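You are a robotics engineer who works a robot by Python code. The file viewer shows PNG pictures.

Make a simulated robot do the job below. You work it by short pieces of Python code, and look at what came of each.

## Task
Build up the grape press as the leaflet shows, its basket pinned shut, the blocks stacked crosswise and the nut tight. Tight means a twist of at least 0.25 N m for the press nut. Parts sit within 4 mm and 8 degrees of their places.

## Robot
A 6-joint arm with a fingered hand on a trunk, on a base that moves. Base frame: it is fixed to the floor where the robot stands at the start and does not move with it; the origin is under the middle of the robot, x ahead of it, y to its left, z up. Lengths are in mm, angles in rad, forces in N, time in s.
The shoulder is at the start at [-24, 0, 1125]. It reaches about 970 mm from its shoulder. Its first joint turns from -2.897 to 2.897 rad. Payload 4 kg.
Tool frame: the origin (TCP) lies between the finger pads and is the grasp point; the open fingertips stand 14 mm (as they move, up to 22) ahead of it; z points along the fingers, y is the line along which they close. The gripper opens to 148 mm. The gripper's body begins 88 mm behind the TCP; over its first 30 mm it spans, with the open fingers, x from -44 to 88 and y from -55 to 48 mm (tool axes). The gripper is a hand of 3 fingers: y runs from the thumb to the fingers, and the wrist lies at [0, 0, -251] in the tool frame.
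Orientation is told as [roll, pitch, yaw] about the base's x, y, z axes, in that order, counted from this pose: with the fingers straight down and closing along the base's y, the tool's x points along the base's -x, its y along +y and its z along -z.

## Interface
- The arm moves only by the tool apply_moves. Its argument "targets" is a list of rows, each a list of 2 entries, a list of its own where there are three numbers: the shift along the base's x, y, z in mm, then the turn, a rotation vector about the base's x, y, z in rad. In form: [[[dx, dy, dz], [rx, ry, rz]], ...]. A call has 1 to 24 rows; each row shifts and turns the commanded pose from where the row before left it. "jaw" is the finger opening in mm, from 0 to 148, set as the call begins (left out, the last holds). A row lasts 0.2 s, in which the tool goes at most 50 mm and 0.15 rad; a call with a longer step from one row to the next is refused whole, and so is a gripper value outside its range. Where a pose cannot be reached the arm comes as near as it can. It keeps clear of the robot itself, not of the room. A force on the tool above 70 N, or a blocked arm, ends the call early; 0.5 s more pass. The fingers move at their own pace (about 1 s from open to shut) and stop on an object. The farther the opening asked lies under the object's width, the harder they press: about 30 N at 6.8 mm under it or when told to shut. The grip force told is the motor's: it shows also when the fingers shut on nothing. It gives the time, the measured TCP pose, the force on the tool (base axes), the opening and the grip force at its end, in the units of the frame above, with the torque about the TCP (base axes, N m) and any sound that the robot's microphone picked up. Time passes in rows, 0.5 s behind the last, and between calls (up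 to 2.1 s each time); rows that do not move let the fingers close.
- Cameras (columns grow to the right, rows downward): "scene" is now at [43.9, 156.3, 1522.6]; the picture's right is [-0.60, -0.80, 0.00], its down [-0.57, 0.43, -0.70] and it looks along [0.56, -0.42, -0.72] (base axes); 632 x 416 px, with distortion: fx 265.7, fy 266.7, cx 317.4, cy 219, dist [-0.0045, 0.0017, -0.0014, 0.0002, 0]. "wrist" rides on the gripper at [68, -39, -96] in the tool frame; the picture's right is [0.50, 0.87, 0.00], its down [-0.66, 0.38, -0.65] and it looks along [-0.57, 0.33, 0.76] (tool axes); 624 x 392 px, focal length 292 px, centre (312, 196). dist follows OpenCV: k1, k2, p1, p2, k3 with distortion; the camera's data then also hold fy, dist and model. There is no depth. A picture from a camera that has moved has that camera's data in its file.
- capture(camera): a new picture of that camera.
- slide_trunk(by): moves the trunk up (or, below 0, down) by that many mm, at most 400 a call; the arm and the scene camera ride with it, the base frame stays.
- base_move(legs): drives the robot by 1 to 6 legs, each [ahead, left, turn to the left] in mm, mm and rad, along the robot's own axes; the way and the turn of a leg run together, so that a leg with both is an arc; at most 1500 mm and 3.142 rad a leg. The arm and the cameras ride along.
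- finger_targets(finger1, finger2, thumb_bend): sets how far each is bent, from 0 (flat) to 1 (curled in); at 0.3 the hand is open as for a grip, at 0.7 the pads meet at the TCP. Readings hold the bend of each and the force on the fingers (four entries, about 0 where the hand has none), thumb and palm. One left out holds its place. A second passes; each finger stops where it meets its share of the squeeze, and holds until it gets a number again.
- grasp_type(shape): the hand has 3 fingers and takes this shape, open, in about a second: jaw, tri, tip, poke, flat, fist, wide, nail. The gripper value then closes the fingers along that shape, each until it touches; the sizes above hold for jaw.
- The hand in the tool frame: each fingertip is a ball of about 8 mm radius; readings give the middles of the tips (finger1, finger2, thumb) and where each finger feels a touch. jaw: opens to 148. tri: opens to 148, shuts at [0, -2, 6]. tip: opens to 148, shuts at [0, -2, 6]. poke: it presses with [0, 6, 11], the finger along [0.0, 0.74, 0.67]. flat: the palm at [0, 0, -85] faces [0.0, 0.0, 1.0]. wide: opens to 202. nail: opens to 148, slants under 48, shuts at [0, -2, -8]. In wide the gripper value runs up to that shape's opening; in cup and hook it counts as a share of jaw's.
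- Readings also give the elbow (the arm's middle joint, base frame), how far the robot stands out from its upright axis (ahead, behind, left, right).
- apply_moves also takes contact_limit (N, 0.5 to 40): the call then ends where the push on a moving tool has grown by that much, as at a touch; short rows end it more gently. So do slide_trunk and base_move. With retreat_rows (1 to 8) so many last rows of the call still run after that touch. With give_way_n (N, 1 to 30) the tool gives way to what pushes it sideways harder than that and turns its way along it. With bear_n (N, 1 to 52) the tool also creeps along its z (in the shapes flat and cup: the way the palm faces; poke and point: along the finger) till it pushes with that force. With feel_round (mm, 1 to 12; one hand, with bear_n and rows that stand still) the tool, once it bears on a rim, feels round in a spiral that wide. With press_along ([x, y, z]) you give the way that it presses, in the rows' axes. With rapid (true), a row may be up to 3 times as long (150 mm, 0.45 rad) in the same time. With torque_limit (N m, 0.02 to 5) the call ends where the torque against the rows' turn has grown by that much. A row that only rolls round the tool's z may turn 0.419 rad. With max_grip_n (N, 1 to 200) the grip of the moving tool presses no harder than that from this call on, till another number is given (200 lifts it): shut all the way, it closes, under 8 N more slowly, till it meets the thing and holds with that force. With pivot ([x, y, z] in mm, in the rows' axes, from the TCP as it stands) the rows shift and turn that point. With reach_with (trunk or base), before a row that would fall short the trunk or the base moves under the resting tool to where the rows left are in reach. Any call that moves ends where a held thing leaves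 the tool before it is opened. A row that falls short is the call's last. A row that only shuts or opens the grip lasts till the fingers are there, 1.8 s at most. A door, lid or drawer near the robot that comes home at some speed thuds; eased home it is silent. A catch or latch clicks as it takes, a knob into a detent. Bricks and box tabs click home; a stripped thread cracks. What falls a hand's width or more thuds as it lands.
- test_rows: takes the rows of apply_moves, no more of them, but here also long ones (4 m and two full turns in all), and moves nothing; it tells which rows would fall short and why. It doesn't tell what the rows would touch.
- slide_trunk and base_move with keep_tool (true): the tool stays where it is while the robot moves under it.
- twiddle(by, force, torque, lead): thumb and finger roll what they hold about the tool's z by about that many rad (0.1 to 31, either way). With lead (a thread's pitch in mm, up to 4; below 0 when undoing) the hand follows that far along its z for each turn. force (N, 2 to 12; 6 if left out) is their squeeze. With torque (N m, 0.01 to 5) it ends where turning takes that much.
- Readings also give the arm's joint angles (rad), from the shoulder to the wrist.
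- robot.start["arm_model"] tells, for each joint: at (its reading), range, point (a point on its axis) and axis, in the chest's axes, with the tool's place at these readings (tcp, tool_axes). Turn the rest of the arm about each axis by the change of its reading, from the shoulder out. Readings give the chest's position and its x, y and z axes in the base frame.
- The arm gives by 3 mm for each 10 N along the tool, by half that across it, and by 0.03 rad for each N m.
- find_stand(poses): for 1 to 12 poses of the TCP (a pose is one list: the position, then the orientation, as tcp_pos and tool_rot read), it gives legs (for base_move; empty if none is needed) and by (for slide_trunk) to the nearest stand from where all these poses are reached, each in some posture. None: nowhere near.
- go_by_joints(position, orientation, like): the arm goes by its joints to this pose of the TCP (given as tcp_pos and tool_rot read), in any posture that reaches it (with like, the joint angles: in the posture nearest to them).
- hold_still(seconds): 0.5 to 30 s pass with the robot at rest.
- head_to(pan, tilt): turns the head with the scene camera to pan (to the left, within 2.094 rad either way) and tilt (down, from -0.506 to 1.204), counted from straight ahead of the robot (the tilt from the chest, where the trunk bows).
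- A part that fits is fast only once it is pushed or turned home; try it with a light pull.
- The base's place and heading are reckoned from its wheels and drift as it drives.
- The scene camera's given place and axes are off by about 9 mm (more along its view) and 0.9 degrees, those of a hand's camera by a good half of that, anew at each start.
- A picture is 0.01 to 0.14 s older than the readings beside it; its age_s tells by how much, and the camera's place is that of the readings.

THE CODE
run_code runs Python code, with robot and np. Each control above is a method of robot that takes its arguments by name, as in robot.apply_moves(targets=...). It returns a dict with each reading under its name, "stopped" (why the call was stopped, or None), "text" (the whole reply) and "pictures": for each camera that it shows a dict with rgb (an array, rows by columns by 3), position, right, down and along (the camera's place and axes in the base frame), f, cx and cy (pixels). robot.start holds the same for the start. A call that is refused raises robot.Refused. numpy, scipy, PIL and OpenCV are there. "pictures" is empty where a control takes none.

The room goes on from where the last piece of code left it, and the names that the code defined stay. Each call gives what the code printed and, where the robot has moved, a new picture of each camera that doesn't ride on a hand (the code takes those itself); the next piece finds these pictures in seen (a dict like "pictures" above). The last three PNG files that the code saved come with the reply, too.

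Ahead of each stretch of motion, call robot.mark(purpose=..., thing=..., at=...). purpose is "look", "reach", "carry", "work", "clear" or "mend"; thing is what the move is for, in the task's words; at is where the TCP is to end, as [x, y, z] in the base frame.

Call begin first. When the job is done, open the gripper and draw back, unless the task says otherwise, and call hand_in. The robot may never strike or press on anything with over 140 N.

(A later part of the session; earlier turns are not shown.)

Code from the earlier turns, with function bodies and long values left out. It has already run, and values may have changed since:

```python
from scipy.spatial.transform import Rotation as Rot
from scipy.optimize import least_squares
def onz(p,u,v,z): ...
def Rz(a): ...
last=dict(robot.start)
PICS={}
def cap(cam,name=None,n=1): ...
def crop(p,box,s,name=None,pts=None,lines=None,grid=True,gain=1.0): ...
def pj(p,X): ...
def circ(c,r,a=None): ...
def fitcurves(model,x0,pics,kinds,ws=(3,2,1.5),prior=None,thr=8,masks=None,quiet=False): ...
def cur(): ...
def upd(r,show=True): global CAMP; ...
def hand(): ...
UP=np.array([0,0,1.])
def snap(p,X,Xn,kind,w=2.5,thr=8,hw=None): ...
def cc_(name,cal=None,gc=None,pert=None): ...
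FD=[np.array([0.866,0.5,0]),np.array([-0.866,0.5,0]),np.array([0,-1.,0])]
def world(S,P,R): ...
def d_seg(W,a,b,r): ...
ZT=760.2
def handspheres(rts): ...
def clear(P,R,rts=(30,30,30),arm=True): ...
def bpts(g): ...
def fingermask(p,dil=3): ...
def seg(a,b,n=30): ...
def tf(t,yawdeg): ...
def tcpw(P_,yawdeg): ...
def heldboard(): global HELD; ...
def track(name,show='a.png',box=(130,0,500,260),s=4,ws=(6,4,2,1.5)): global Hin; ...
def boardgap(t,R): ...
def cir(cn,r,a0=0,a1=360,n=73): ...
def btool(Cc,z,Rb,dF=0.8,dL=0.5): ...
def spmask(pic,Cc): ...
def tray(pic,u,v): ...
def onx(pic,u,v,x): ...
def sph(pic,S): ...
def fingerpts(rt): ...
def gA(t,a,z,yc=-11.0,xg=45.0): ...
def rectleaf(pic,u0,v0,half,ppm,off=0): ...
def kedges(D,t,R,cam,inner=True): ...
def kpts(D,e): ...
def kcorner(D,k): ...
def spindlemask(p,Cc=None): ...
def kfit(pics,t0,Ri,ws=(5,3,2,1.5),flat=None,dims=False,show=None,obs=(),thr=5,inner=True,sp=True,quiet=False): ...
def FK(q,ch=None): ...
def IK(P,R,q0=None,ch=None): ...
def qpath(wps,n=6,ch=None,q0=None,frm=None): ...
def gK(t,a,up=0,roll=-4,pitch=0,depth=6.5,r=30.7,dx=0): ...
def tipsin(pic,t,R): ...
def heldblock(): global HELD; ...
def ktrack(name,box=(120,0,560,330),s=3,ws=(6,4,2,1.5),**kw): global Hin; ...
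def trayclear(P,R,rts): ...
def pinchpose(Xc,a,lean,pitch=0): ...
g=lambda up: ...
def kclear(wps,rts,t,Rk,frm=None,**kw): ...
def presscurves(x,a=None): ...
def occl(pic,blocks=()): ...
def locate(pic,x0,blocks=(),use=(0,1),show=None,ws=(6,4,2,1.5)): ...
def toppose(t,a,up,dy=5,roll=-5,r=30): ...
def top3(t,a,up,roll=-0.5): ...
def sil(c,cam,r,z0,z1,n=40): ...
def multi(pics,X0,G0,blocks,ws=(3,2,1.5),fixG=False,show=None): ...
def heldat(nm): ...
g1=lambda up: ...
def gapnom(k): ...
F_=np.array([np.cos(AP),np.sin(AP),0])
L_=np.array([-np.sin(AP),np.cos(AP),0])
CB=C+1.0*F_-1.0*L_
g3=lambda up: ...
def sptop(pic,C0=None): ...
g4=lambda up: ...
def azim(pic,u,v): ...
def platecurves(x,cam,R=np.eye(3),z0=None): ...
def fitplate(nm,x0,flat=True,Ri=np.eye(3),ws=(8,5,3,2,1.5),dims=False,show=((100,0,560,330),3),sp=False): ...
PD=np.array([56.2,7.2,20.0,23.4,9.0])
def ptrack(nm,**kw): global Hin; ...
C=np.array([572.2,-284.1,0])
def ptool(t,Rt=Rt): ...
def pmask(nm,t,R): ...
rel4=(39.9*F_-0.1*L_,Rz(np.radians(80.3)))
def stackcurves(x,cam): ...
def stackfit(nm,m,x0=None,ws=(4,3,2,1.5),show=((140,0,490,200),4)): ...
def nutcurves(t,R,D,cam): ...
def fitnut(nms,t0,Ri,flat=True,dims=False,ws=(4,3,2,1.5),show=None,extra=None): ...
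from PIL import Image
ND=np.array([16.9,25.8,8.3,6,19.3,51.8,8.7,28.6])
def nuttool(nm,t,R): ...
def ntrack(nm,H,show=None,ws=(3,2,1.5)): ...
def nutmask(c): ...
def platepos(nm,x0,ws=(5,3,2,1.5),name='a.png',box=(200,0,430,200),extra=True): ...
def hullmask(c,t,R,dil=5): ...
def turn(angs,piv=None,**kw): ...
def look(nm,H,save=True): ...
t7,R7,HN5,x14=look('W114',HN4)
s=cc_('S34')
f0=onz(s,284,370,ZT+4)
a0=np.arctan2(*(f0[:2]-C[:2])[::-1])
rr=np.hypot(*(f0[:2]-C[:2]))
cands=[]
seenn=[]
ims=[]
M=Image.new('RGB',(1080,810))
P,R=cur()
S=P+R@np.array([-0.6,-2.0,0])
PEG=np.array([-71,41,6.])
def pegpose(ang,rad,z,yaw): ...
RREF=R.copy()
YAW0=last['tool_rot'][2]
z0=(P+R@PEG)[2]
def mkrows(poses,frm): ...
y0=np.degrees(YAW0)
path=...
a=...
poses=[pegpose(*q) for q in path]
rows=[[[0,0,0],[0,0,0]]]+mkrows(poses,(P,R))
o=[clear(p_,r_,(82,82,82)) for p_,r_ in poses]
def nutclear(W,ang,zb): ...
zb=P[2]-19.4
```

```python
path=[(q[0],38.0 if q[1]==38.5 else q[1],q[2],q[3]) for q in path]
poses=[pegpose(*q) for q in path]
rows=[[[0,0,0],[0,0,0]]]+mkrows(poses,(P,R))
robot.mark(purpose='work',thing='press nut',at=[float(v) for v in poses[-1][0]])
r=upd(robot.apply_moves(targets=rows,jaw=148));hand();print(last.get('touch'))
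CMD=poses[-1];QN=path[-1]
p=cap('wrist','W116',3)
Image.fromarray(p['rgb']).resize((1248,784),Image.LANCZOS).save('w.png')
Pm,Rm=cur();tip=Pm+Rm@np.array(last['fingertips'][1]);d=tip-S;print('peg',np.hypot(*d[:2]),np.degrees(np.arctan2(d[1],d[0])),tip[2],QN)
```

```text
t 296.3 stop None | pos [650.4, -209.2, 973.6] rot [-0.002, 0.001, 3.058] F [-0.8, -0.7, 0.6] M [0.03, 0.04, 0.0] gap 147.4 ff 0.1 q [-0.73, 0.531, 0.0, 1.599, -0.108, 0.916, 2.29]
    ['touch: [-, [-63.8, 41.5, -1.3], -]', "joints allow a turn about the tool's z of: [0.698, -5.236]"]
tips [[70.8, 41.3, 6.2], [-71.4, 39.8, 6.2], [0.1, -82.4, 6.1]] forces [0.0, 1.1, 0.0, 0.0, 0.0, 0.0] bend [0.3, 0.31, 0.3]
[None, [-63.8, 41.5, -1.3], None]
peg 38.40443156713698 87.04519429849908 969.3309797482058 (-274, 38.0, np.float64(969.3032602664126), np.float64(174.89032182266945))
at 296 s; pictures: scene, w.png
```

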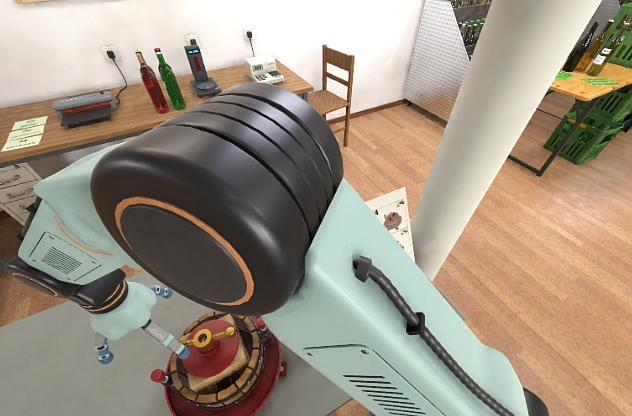

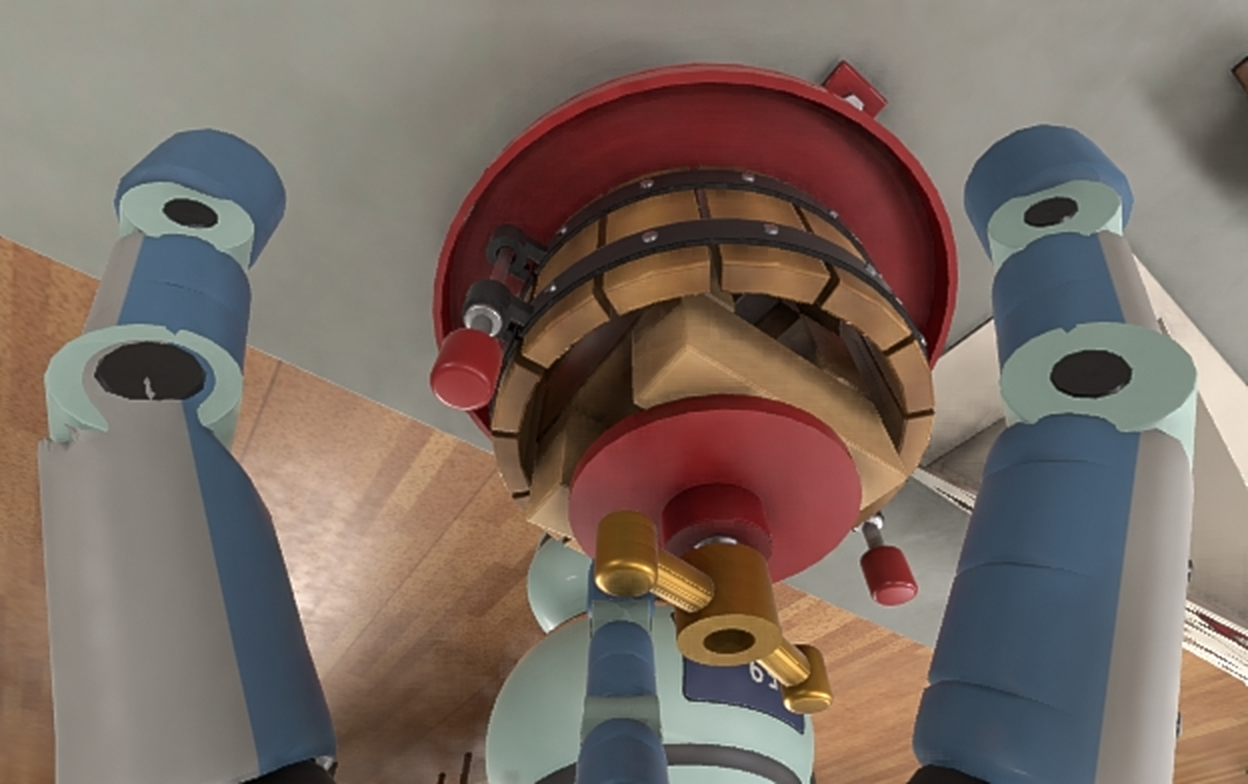

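```python
def gapfit(nm,ang,zn,box=(270,180,440,370),s=5,ws=(5,3,2,1.5)):
    c=cc_(nm);m=fingermask(c,2)
    hm=hullmask(c,np.r_[C[:2],zn],Rz(np.radians(ang)),5)
    def mod(x):
        return nutcurves(np.r_[x[0],x[1],x[3]],Rz(np.radians(x[4])),ND,c['position'])+platecurves(np.r_[x[5],x[6],PD],c['position'],np.eye(3),x[2])
    nn=len(nutcurves(np.zeros(3),np.eye(3),ND,c['position']))
    def mk(ip,j,o):
        iv,iu=o[:,2].round().astype(int).clip(0,391),o[:,1].round().astype(int).clip(0,623)
        if j in (5,6,10,11): return np.zeros(len(o),bool)
        return ~m[iv,iu]&((~hm[iv,iu]) if j>=nn else True)
    x=fitcurves(mod,[C[0],C[1],923.3,zn,ang,C[0],C[1]],[nm],['e']*(nn+5),ws=ws,thr=5,masks=mk,prior=lambda x:[(x[5]-x[0]-0.18)*3,(x[6]-x[1]-0.5)*3])
    crop(c,box,s,'a.png',lines=[pj(c,k) for k in mod(x)],gain=1.3);print('gap %.2f'%(x[3]-x[2]-23.4),'angle %.1f'%x[4]);return x
g1=gapfit('W116',64,955.8)
g0=gapfit('W115',143.6,960.7,ws=(3,2,1.5))
g1=gapfit('W116',g1[4],g1[3])
```

```text
fit [573.25, -284.75, 925.8, 957.9, 64.69, 572.08, -285.92] n 413 med 0.20
gap 8.70 angle 64.7
fit [573.33, -284.5, 923.77, 961.27, 143.7, 572.52, -284.39] n 307 med 0.18
gap 14.10 angle 143.7
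fit [573.24, -284.75, 925.76, 957.9, 64.65, 572.07, -285.93] n 419 med 0.20
gap 8.74 angle 64.7
at 296 s; pictures: a.png
```

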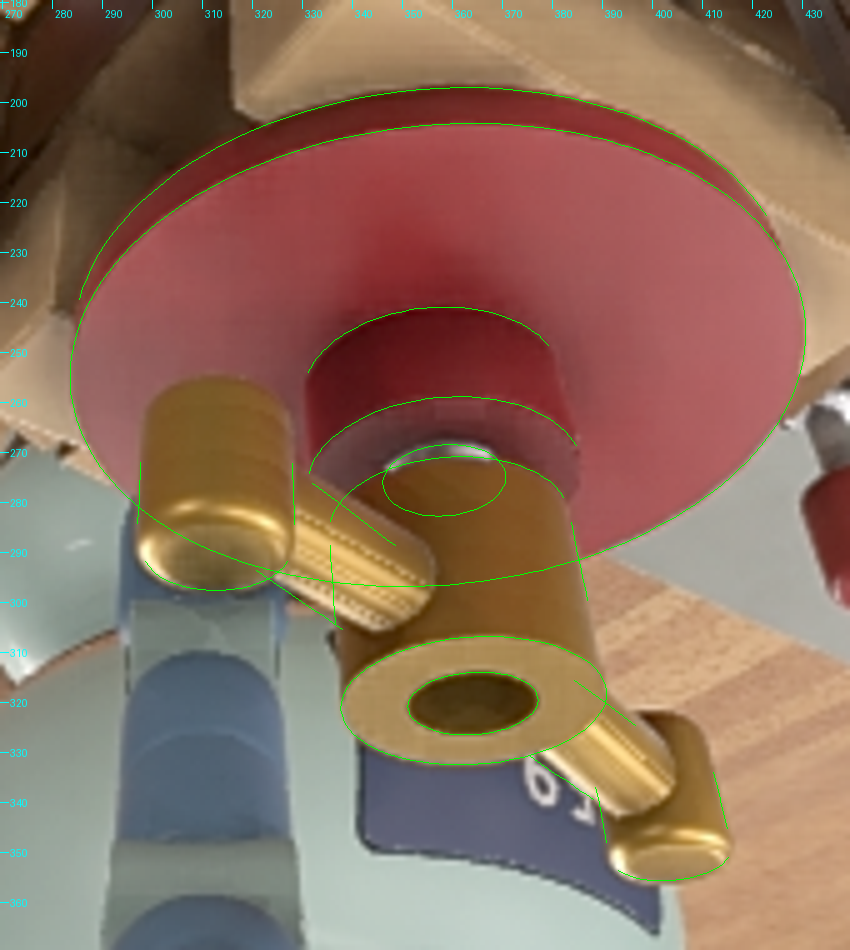

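```python
def spin(steps,rad=38.0,**kw):
    global CMD,QN
    a,_,z,yw=QN;path=[]
    for s_ in steps:
        a-=s_;z-=s_/90;path.append((a,rad,z,yw))
    poses=[pegpose(*q) for q in path]
    robot.mark(purpose='work',thing='press nut',at=[float(v) for v in poses[-1][0]])
    r=upd(robot.apply_moves(targets=mkrows(poses,CMD),**kw));hand();print(last.get('touch'))
    Pm,Rm=cur();tip=Pm+Rm@np.array(last['fingertips'][1]);d=tip-S;print('peg r %.1f ang %.1f z %.1f'%(np.hypot(*d[:2]),np.degrees(np.arctan2(d[1],d[0])),tip[2]),'asked',np.round(path[-1],1))
    if r['stopped'] is None: CMD=poses[-1];QN=path[-1]
    return r,path,poses
r,path,poses=spin([14]+[24]*16+[16,8])
p=cap('wrist','W117',4)
Image.fromarray(p['rgb']).resize((1248,784),Image.LANCZOS).save('w.png')
g2=gapfit('W117',QN[0]%360-22,951,box=(230,190,400,380))
g2=gapfit('W117',g2[4],g2[3],box=(230,190,400,380))
crop(cc_('W117'),(275,250,355,330),10,'b.png',gain=1.6)
```

```text
t 300.7 stop None | pos [683.8, -233.0, 968.0] rot [-0.004, 0.003, 3.057] F [-0.2, 1.2, 0.4] M [0.0, 0.0, -0.09] gap 147.4 ff 0.0 q [-0.661, 0.572, 0.0, 1.527, -0.099, 0.937, 2.215]
    ['touch: [-, [-66.6, 45.8, -1.4], -]', "joints allow a turn about the tool's z of: [0.698, -5.236]"]
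tips [[70.8, 41.3, 6.2], [-70.1, 40.0, 6.9], [0.1, -82.4, 6.1]] forces [0.1, 1.0, 0.1, 0.1, 0.1, 0.1] bend [0.3, 0.31, 0.3]
[None, [-66.6, 45.8, -1.4], None]
peg r 40.6 ang 24.6 z 961.9 asked [-696.    38.   964.6  174.9]
fit [571.61, -283.84, 924.49, 951.19, 3.88, 571.81, -284.17] n 265 med 0.21
gap 3.30 angle 3.9
fit [571.62, -283.83, 924.49, 951.22, 5.04, 571.81, -284.18] n 255 med 0.20
gap 3.33 angle 5.0
at 301 s; pictures: scene, w.png, a.png, b.png
```

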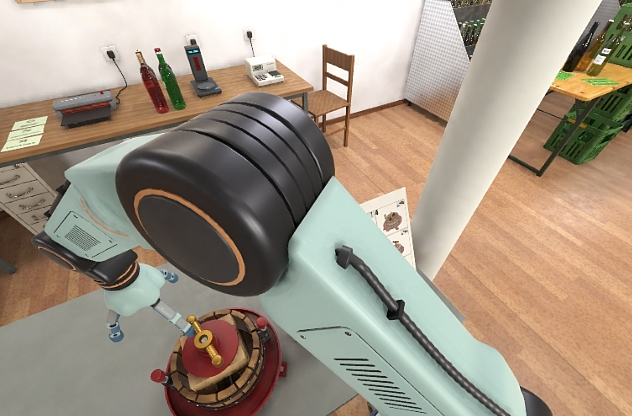

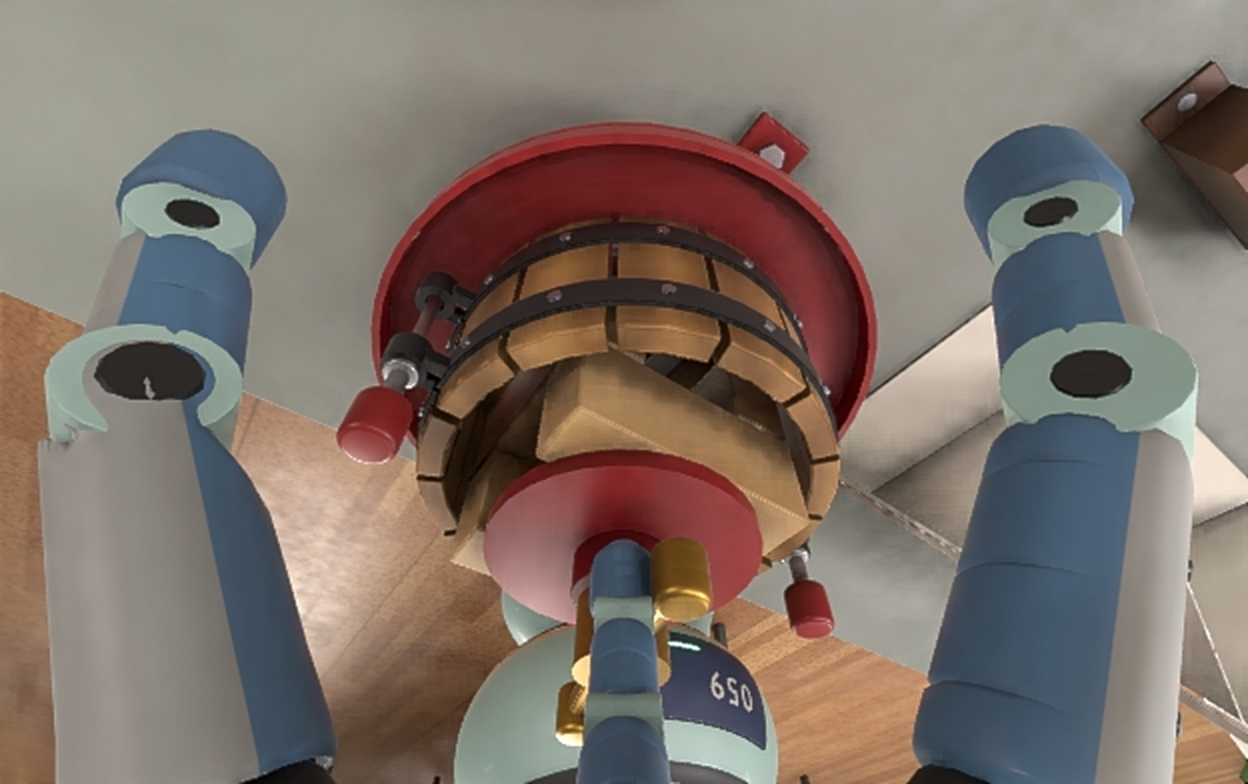

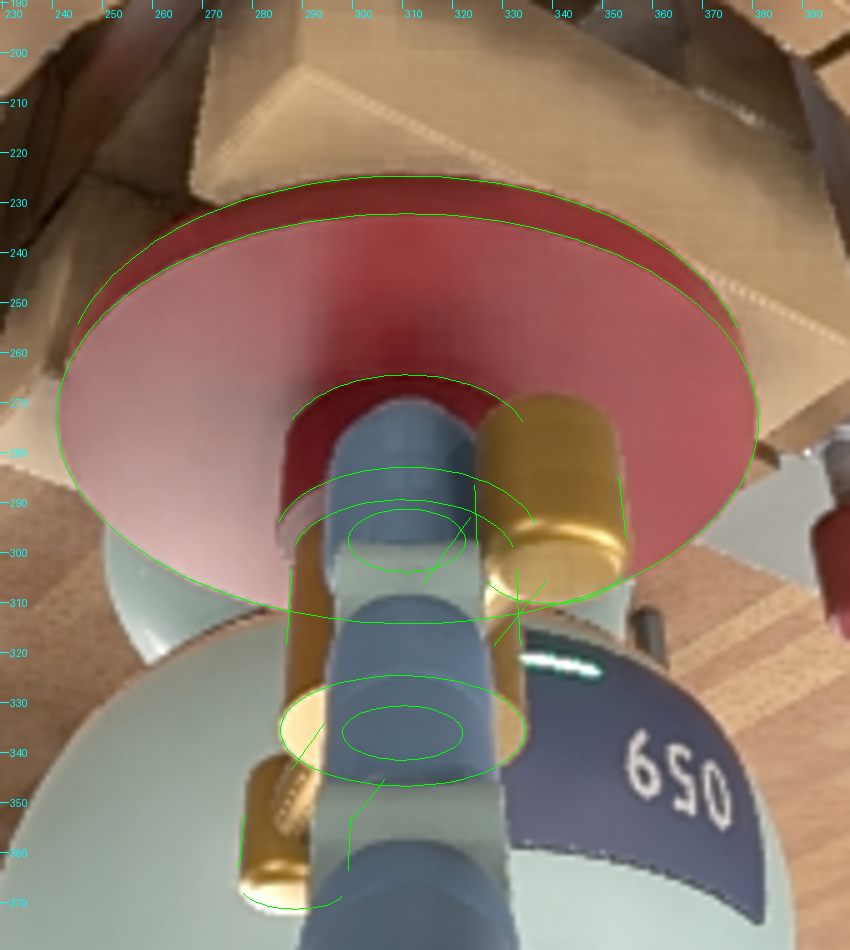

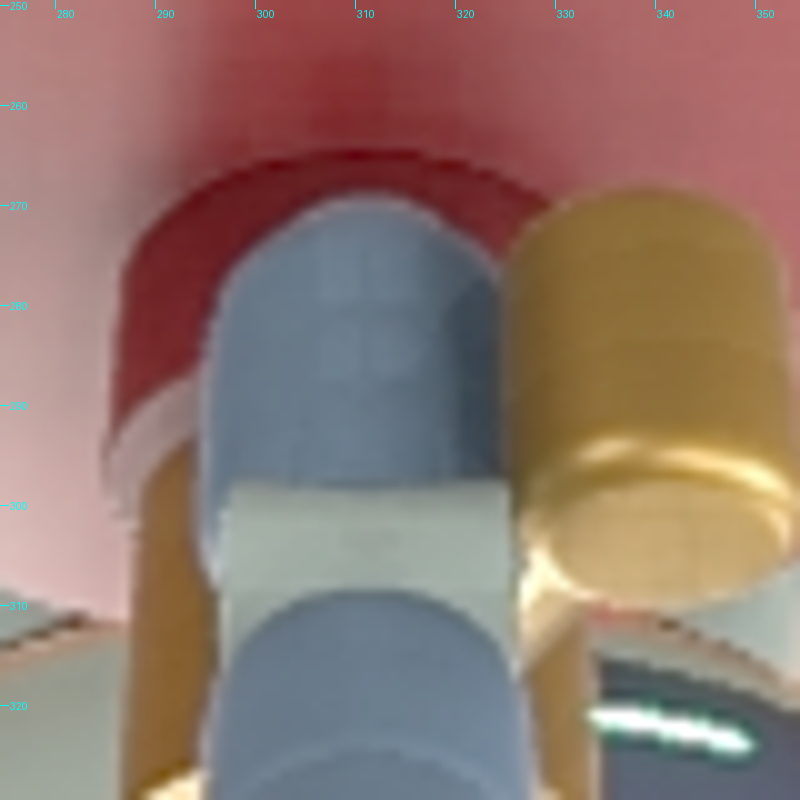

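```python
def jointfit(items,ws=(3,2,1.5,1.2)):
    cs=[cc_(n) for n,_,_ in items];N=len(items)
    # x: gap0(at angle 0), pitch, off x, off y, rh, hh, r0, dk, rk, zk, plate rh, plate hh, then per picture x,y,z,ang
    x=np.r_[16.4,4.1,0.18,0.5,ND[[0,1,2,5,6,7]],PD[2],PD[3],np.concatenate([[p[0],p[1],p[2],a] for _,a,p in items])];x0=x.copy()
    def mod(x,i):
        q=x[12+4*i:16+4*i];D=ND.copy();D[[0,1,2,5,6,7]]=x[4:10];Pd=PD.copy();Pd[2:4]=x[10:12]
        zn=q[2]+x[11]+x[0]+x[1]*q[3]/360
        return nutcurves(np.r_[q[0],q[1],zn],Rz(np.radians(q[3])),D,cs[i]['position'])+platecurves(np.r_[q[0]+x[2],q[1]+x[3],Pd],cs[i]['position'],np.eye(3),q[2]),zn
    nn=15;fm=[fingermask(c,2) for c in cs]
    for w_ in ws:
        Dd=[]
        for i,c in enumerate(cs):
            K,zn=mod(x,i);q=x[12+4*i:16+4*i];hm=hullmask(c,np.r_[q[:2],zn],Rz(np.radians(q[3])),3)
            for j,cv in enumerate(K):
                if j in(5,6,10,11): continue
                o=snap(c,cv,None,'e',w_,4)
                if not len(o): continue
                iv,iu=o[:,2].round().astype(int).clip(0,391),o[:,1].round().astype(int).clip(0,623)
                o=o[~fm[i][iv,iu]&((~hm[iv,iu]) if j>=nn else True)]
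                if len(o): Dd.append((i,j,o))
        def f(x):
            K=[mod(x,i)[0] for i in range(N)]
            r=np.concatenate([((pj(cs[i],K[i][j][o[:,0].astype(int)])-o[:,1:3])*o[:,3:5]).sum(1) for i,j,o in Dd]);r=np.sign(r)*0.4*np.sqrt(np.log1p((r/0.4)**2))
            return np.r_[r,(x[4:12]-x0[4:12])*1.0,(x[2:4]-x0[2:4])*2]
        s=least_squares(f,x);x=s.x
    J=s.jac;sd=np.sqrt(np.diag(np.linalg.inv(J.T@J)))*0.3
    print('gap0,pitch,off',x[:4].round(2),sd[:4].round(2),'dims',x[4:12].round(2),'med',np.median(abs(s.fun)).round(2));print(x[12:].reshape(-1,4).round(1))
    print('seat angle',-x[0]/x[1]*360,'left',x[-1]+x[0]/x[1]*360)
    return x,mod,cs
np.set_printoptions(precision=2,suppress=True)
items=[('W114',11.2,(572.6,-284.3,923.1)),('W115',-216.3,(572.8,-284.4,923.8)),('W116',-655.3,(572.2,-285.9,925.8)),('W117',-1075,(571.6,-284.3,924.5))]
xj,modj,csj=jointfit(items)
crop(csj[2],(310,225,410,340),8,'a.png',lines=[pj(csj[2],k) for k in modj(xj,2)[0]],gain=1.4)
```

```text
gap0,pitch,off [14.73  3.99  0.39 -0.11] [0.09 0.03 0.02 0.02] dims [17.09 26.04  8.45 52.49  8.89 29.17 19.94 23.58] med 0.19
[[  572.8  -284.    923.     11.4]
 [  572.1  -284.3   923.7  -216.3]
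 [  571.7  -285.9   925.7  -655.5]
 [  571.4  -284.1   924.5 -1074.1]]
seat angle -1328.2969829727847 left 254.17116649681566
at 301 s; pictures: a.png
```

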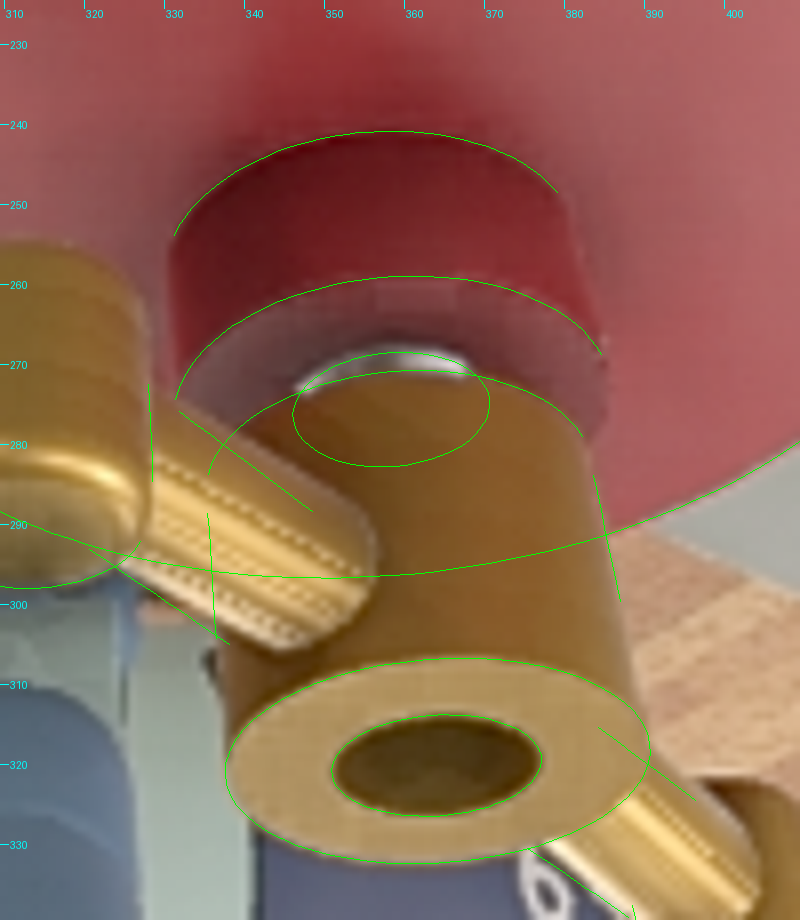

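```python
r,path,poses=spin([12,22]+[24]*5+[20,10,6])
p=cap('wrist','W118',4)
Image.fromarray(p['rgb']).resize((1248,784),Image.LANCZOS).save('w.png')
g3=gapfit('W118',(QN[0]-22)%360,948.5,box=(230,130,420,320))
items.append(('W118',QN[0]-360-22+((g3[4]-(QN[0]-22)+180)%360-180),(g3[5]-0.39,g3[6]+0.1,g3[2])))
xj,modj,csj=jointfit(items)
```

```text
t 303.2 stop None | pos [611.1, -258.2, 966.3] rot [-0.002, 0.001, 3.062] F [-0.9, -1.4, 0.0] M [0.02, 0.04, 0.1] gap 147.4 ff 0.2 q [-0.688, 0.41, 0.0, 1.838, -0.117, 0.792, 2.262]
    ['touch: [-, [-71.6, 33.1, -2.3], -]', "joints allow a turn about the tool's z of: [0.698, -5.236]"]
tips [[70.8, 41.3, 6.2], [-71.8, 41.7, 4.8], [0.1, -82.4, 6.1]] forces [0.0, 1.2, 0.1, 0.0, 0.0, 0.1] bend [0.3, 0.29, 0.3]
[None, [-71.6, 33.1, -2.3], None]
peg r 38.0 ang -164.1 z 961.3 asked [-886.    38.   962.5  174.9]
fit [573.61, -283.77, 924.14, 949.52, 174.04, 572.72, -284.54] n 386 med 0.19
gap 1.98 angle 174.0
gap0,pitch,off [14.82  4.04  0.4  -0.1 ] [0.08 0.02 0.02 0.02] dims [17.09 26.06  8.45 52.49  8.92 29.15 19.92 23.54] med 0.18
[[  572.8  -284.    923.     11.4]
 [  572.1  -284.3   923.6  -216.3]
 [  571.7  -285.8   925.7  -655.5]
 [  571.5  -284.1   924.5 -1074.1]
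 [  572.4  -284.4   924.1 -1265.6]]
seat angle -1319.5957485381336 left 54.02799043352775
at 303 s; pictures: scene, w.png, a.png
```

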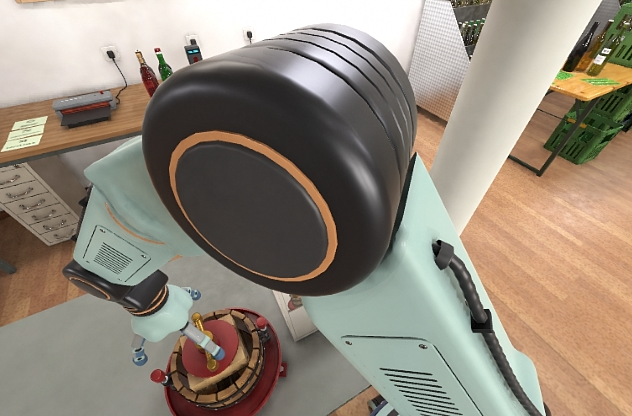

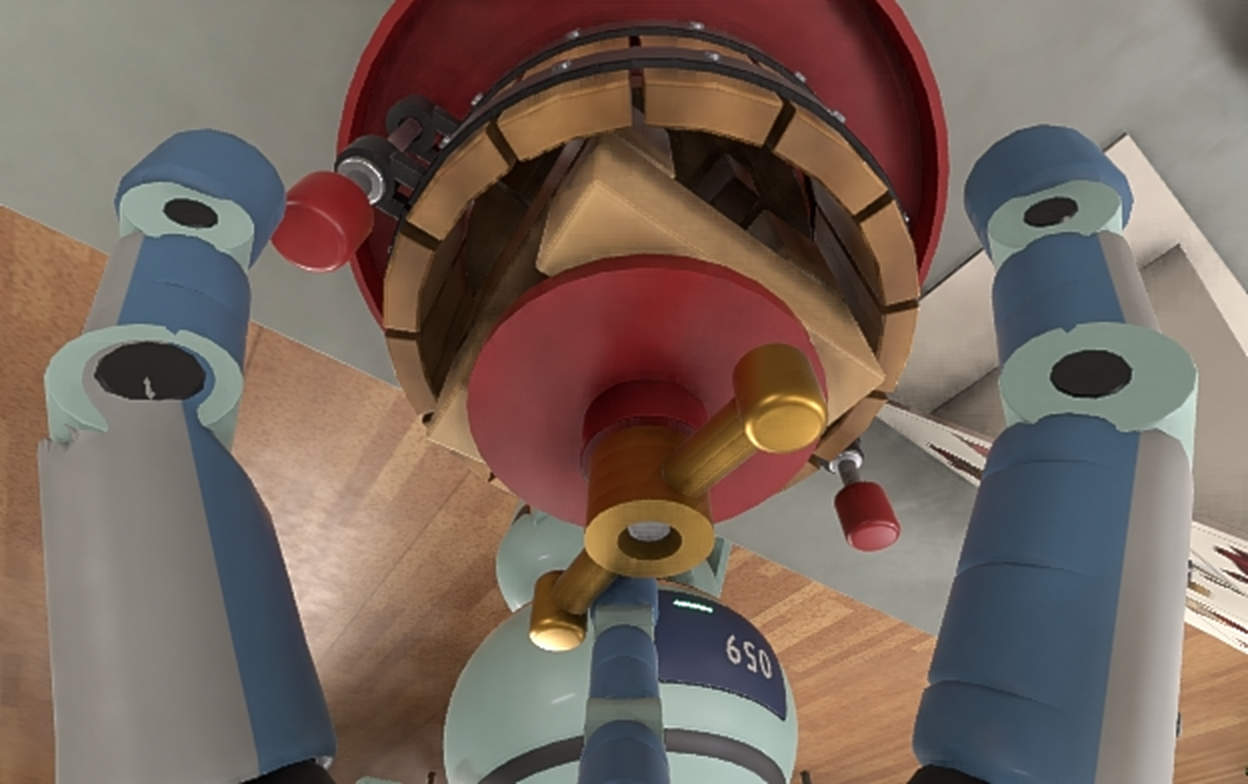

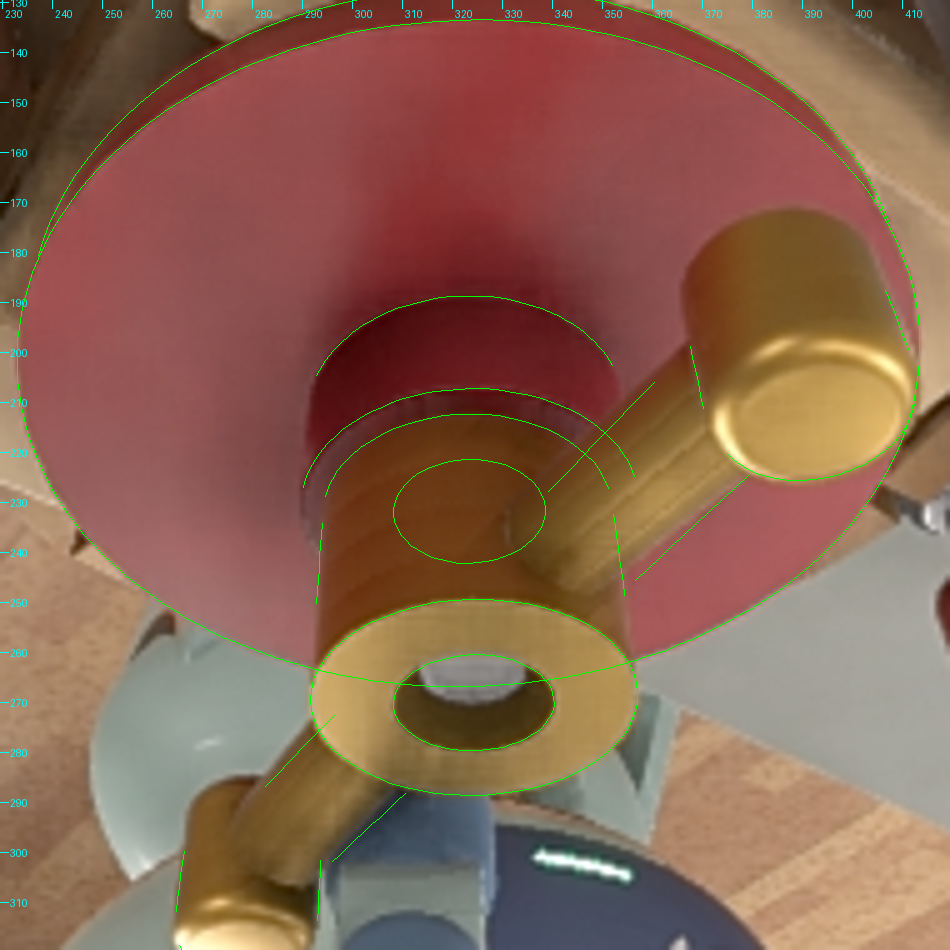

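```python
def axtorque(r):
    Pm,Rm=cur();F=np.array(r['contact_force']);M=np.array(r['moment']);tip=Pm+Rm@np.array(last['fingertips'][1]);tc=last['touch'][1] if last.get('touch') else None
    if r.get('mean force') is not None: F=np.array(r['mean force'])
    cp=Pm+Rm@np.array(tc) if tc is not None else tip
    print('torque by force x lever %.3f'%(np.cross(cp-S,F)[2]/1000),' by wrench %.3f'%(M[2]+np.cross(Pm-S,F)[2]/1000),' lever %.1f'%np.hypot(*(cp-S)[:2]),'F',F,'finger',last['finger forces'][1])
r,path,poses=spin([4]*24,contact_limit=5)
axtorque(r);print(r.get('heard'))
p=cap('wrist','W119',4)
Image.fromarray(p['rgb']).resize((1248,784),Image.LANCZOS).save('w.png')
```

```text
t 308.7 stop stopped in row 24: the force on the tool changed by as much as was asked; the commanded pose now lies on the row's line, as far along as the tool got | pos [637.5, -212.9, 967.8] rot [-0.002, 0.001, 3.058] F [-4.3, -1.2, 0.8] M [-0.05, 0.1, -0.08] gap 147.6 ff 0.1 q [-0.737, 0.515, 0.0, 1.653, -0.113, 0.88, 2.306]
    ['touch: [-, [-63.2, 40.3, 0.1], -]', "joints allow a turn about the tool's z of: [0.698, -5.236]", "stopped in row 24: the force on the tool changed by as much as was asked; the commanded pose now lies on the row's line, as far along as the tool got"]
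tips [[70.8, 41.3, 6.2], [-71.0, 40.5, 6.1], [0.1, -82.4, 6.1]] forces [0.1, 4.2, 0.0, 0.0, 0.0, 0.0] bend [0.3, 0.3, 0.3]
[None, [-63.2, 40.3, 0.1], None]
peg r 36.6 ang 103.8 z 961.1 asked [-982.    38.   961.4  174.9]
torque by force x lever 0.152  by wrench 0.141  lever 35.1 F [-4.3 -1.2  0.8] finger 4.2
None
at 309 s; pictures: scene, w.png
```

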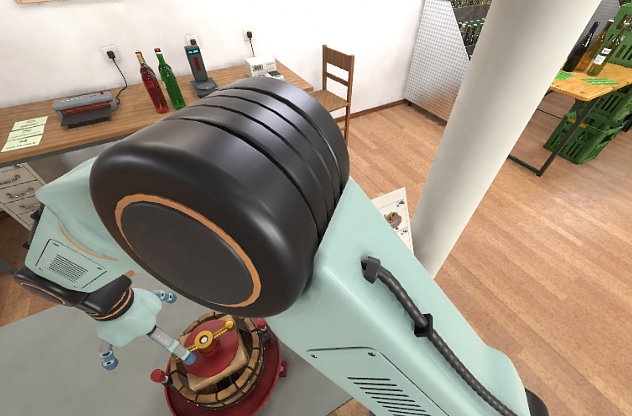

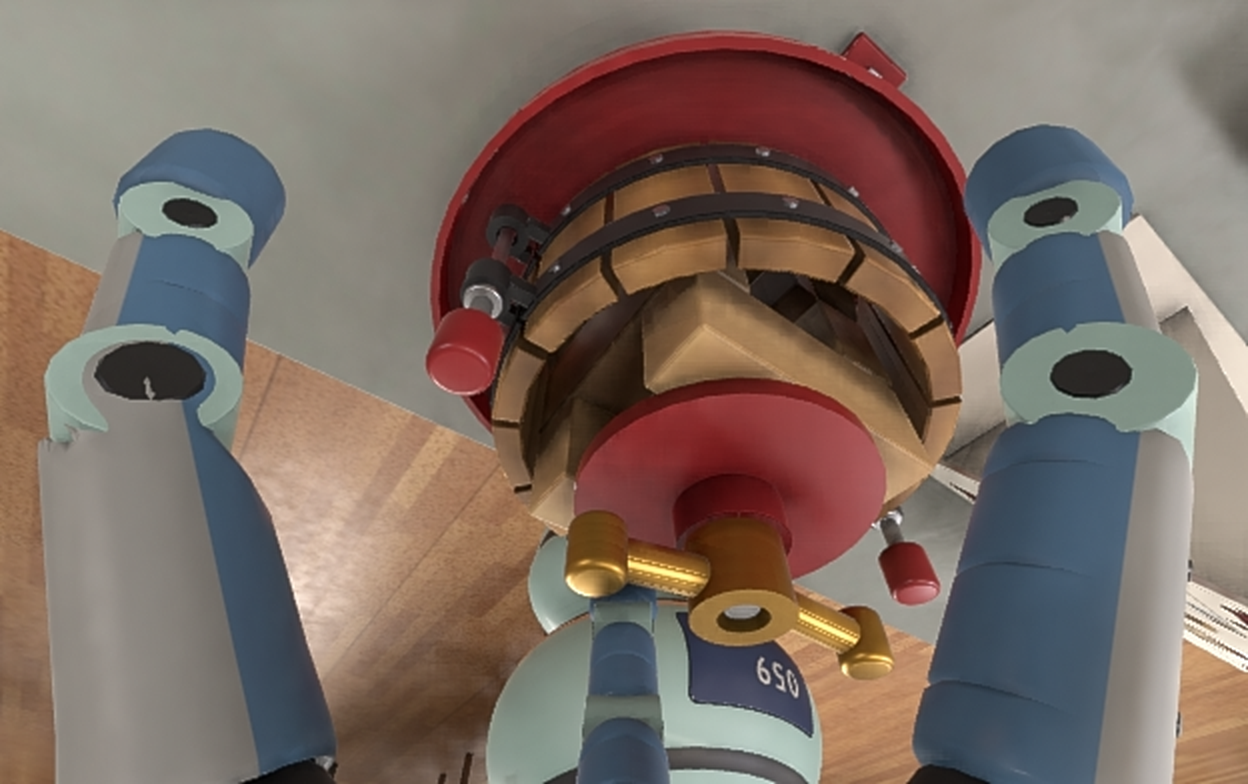

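```python
g4=gapfit('W119',82,947.5,box=(270,180,460,350));print(g4[4])
QN=(-976.5,38.0,961.5,QN[3]);CMD=pegpose(*QN)
r,path,poses=spin([1.6]*24,contact_limit=8)
axtorque(r);print(r.get('heard'))
p=cap('wrist','W120',4)
Image.fromarray(p['rgb']).resize((1248,784),Image.LANCZOS).save('w.png')
Pm,Rm=cur();d=Pm+Rm@np.array(last['fingertips'][1])-S
g5=gapfit('W120',np.degrees(np.arctan2(d[1],d[0]))-21,947.5,box=(270,180,460,370))
```

```text
fit [574.62, -284.59, 924.1, 948.56, 84.31, 573.67, -285.63] n 375 med 0.19
gap 1.06 angle 84.3
84.30511949096201
t 312.9 stop stopped in row 18: the force on the tool changed by as much as was asked; the commanded pose now lies on the row's line, as far along as the tool got | pos [648.4, -211.1, 966.7] rot [0.002, -0.008, 3.041] F [-10.6, 0.1, 2.6] M [-0.07, 0.19, -0.35] gap 147.6 ff 0.1 q [-0.724, 0.545, 0.0, 1.595, -0.105, 0.913, 2.3]
    ['touch: [-, [-64.8, 40.8, -0.1], -]', "joints allow a turn about the tool's z of: [0.698, -5.236]", "stopped in row 18: the force on the tool changed by as much as was asked; the commanded pose now lies on the row's line, as far along as the tool got"]
tips [[70.8, 41.3, 6.2], [-71.7, 40.6, 5.7], [0.1, -82.4, 6.1]] forces [0.1, 9.8, 0.0, 0.0, 0.1, 0.0] bend [0.3, 0.3, 0.3]
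[None, [-64.8, 40.8, -0.1], None]
peg r 38.7 ang 88.0 z 962.3 asked [-1014.9    38.    961.1   174.9]
torque by force x lever 0.401  by wrench 0.418  lever 38.6 F [-10.6   0.1   2.6] finger 9.8
None
fit [573.69, -283.47, 924.2, 948.65, 67.29, 572.74, -284.52] n 384 med 0.20
gap 1.06 angle 67.3
at 313 s; pictures: scene, w.png, a.png
```

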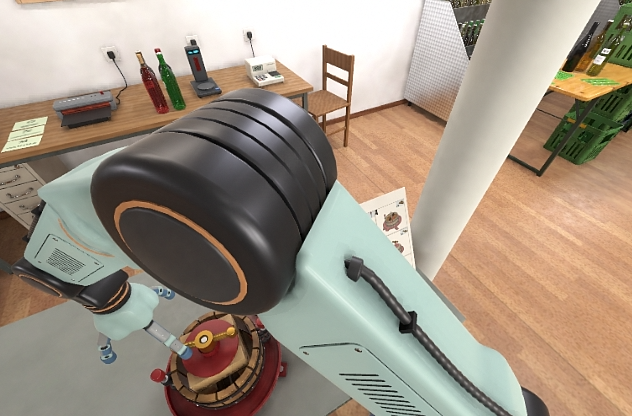

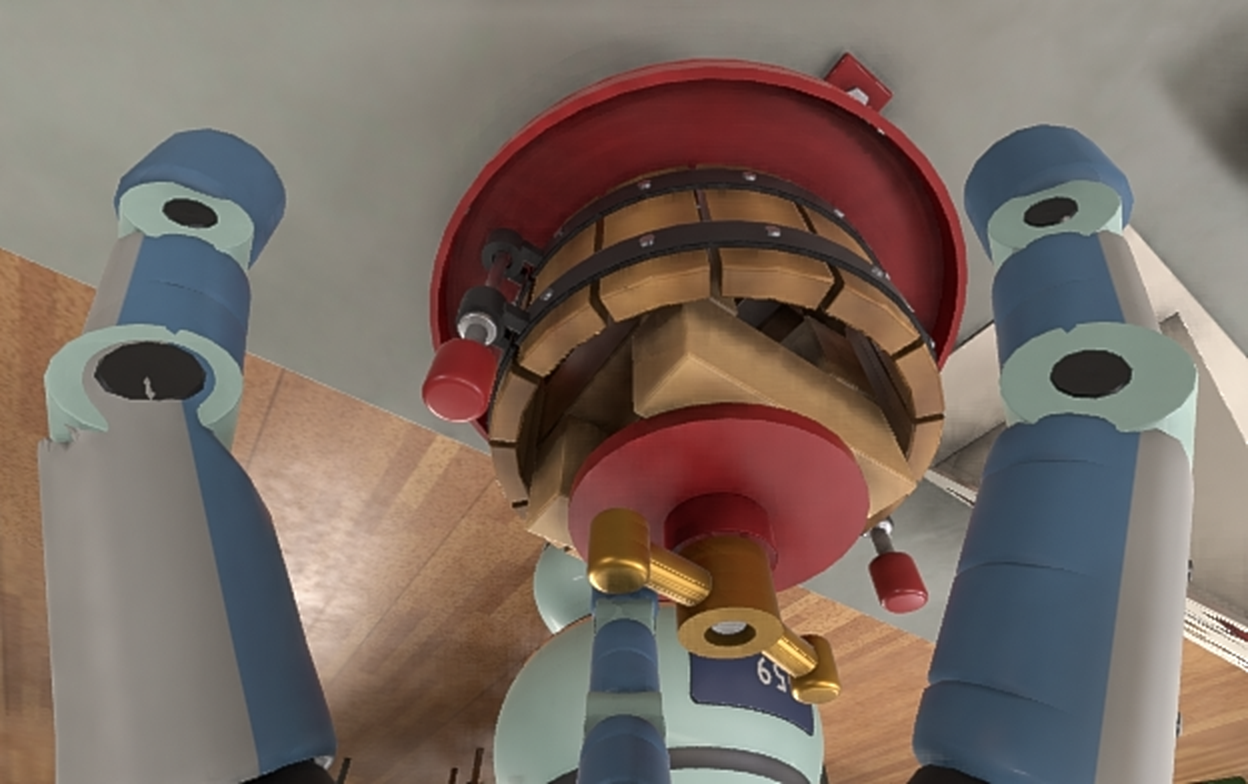

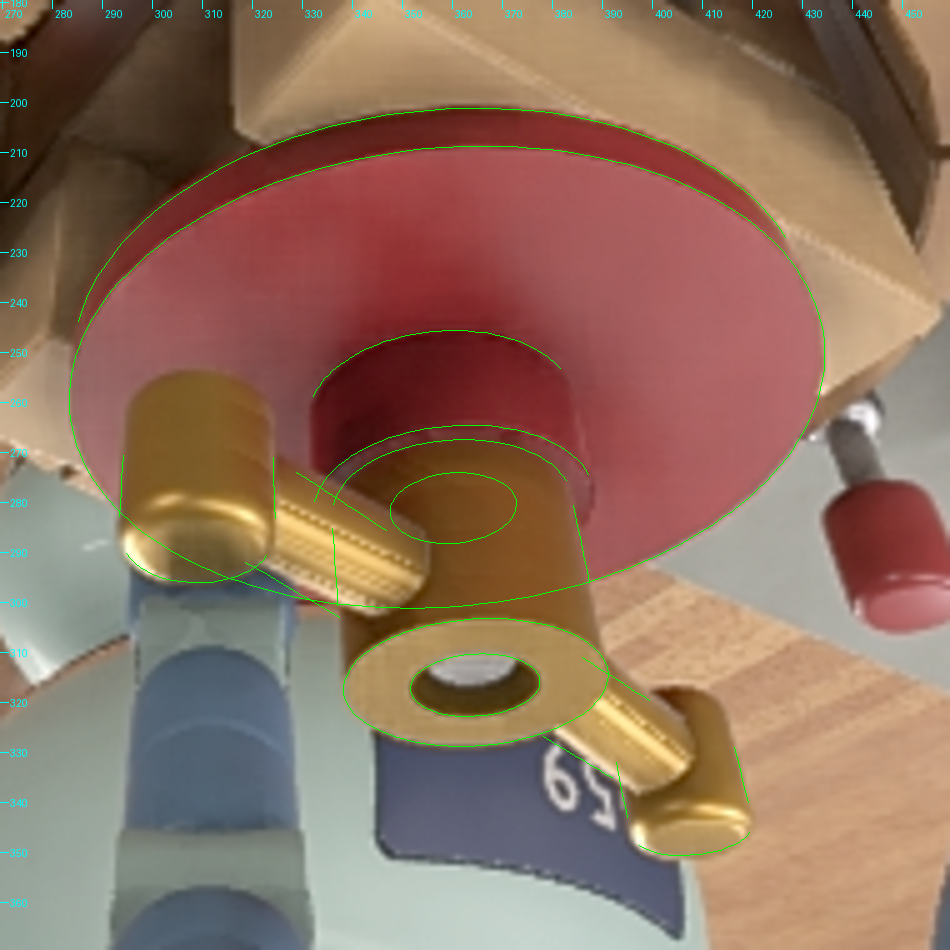

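```python
for nm,g,out in (('W116',g1,'a.png'),('W120',g5,'b.png')):
    c=cc_(nm);c0=np.array([g[5]-0.39,g[6]+0.1,g[2]-923.0])
    t,Rb=kfit(nm,c0+rel4[0]+879.3*UP,rel4[1],ws=(2.5,2,1.5),flat=879.3+c0[2],sp=False)
    d=t-c0;print(nm,'front upper block F,L',round(d@F_,1),round(d@L_,1),'yaw',np.degrees(np.arctan2(Rb[1,0],Rb[0,0]))-90+9.7)
    L=[pj(c,k) for k in stackcurves(c0,c['position'])]+[pj(c,circ(np.r_[c0[:2]+(CB[:2]-C[:2]),900.2+c0[2]],80,np.linspace(0,6.3,90)))]
    crop(c,(200,20,500,340),3.2,out,lines=L,gain=1.4)
```

```text
block [ 610.77 -292.    880.82] rpy [0.0, -0.0, 80.21]  n 119 med 0.17
W116 front upper block F,L 39.6 0.5 yaw -0.09489534050472415
block [ 611.23 -291.13  879.32] rpy [0.0, 0.0, 79.61]  n 115 med 0.19
W120 front upper block F,L 39.5 -0.1 yaw -0.6858084072463164
at 313 s; pictures: a.png, b.png
```

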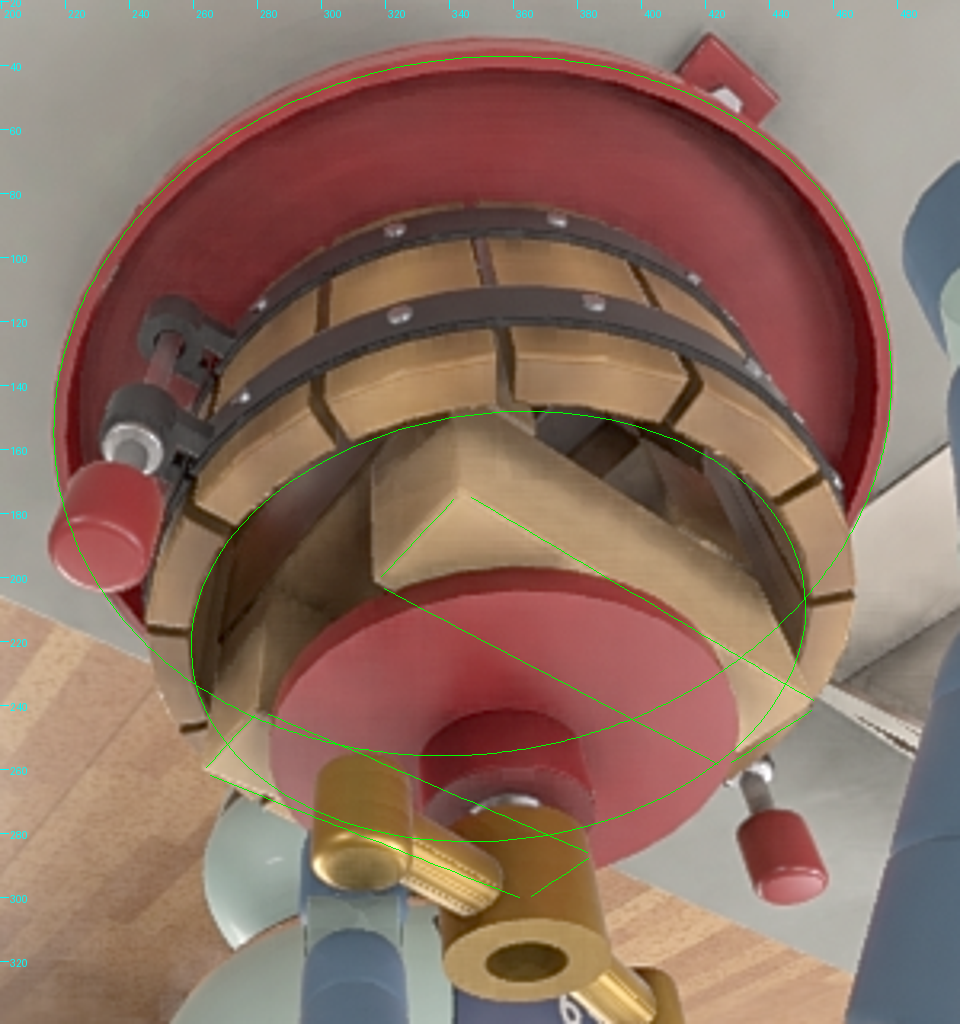

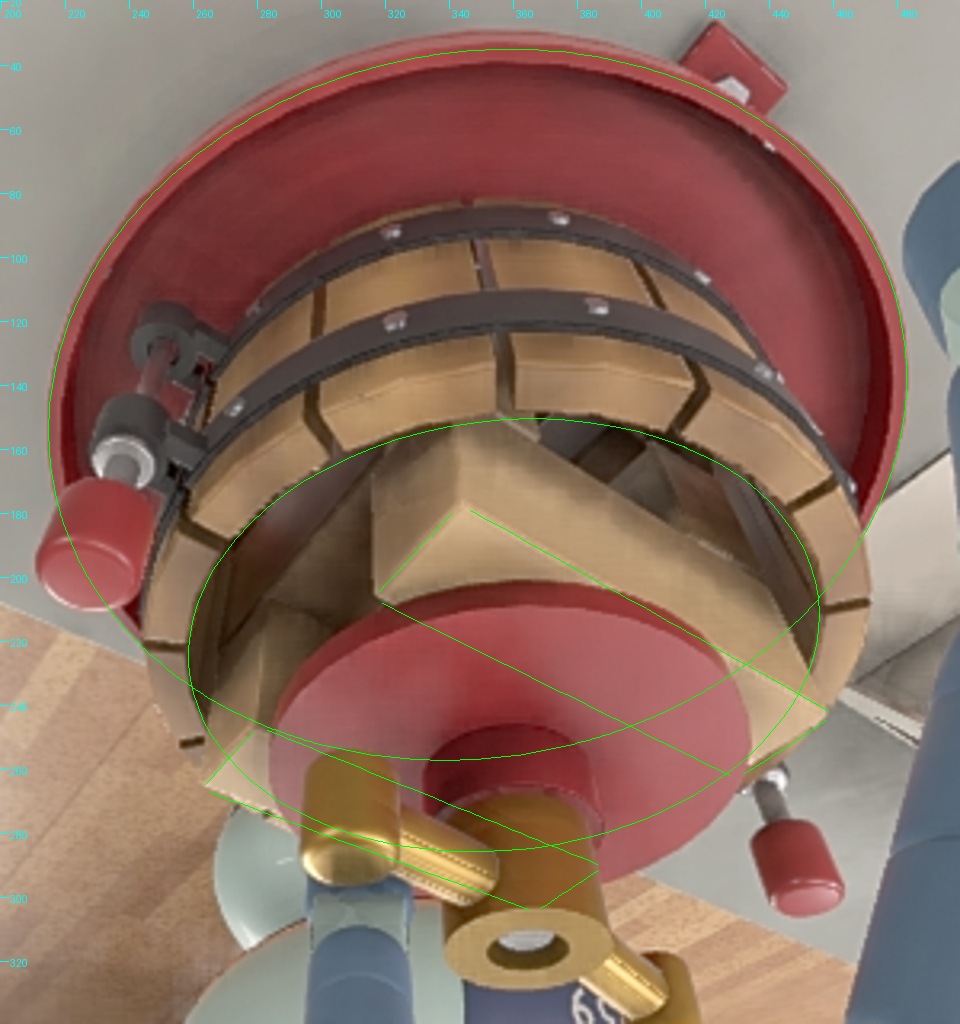

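```python
P,R=cur()
rows=[[[-4,1.5,0],[0,0,0]],[[-4,2,8],[0,0,0]],[[-2,2,26],[0,0,0]],[[-4,10,36],[0,0,0]],[[-8,24,32],[0,0,0]],[[-8,26,18],[0,0,0]],[[-4,12,6],[0,0,0]]]
print(robot.test_rows(targets=rows)['text'][:80])
E=P+np.sum([r_[0] for r_ in rows],0);print(E)
robot.mark(purpose='clear',thing='press nut',at=[float(v) for v in E])
r=upd(robot.apply_moves(targets=rows));hand();print(r.get('heard'))
p=cap('wrist','W121',4);s=cap('scene','S35',4)
Image.fromarray(p['rgb']).resize((1248,784),Image.LANCZOS).save('w.png')
crop(s,(120,180,440,416),3.6,'s.png',gain=1.2)
g6=gapfit('W121',67.3,947.5,box=(240,60,440,260),ws=(4,3,2,1.5))
```

```text
every row is in reach
fingertips at the last pose, as now bent (base frame): [[6
[ 616.   -135.04 1093.35]
t 314.7 stop None | pos [618.8, -133.7, 1093.3] rot [0.003, 0.003, 3.059] F [0.3, -0.1, 0.1] M [0.02, 0.01, -0.02] gap 147.6 ff 0.1 q [-0.899, 0.468, 0.0, 1.36, -0.113, 1.23, 2.431]
    ["joints allow a turn about the tool's z of: [0.524, -5.411]"]
tips [[70.8, 41.3, 6.2], [-71.7, 40.6, 5.7], [0.1, -82.4, 6.1]] forces [0.0, 0.0, 0.1, 0.1, 0.1, 0.1] bend [0.3, 0.3, 0.3]
None
fit [572.23, -284.32, 922.59, 946.1, 67.54, 572.43, -284.17] n 429 med 0.19
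gap 0.11 angle 67.5
at 315 s; pictures: scene, w.png, s.png, a.png
```

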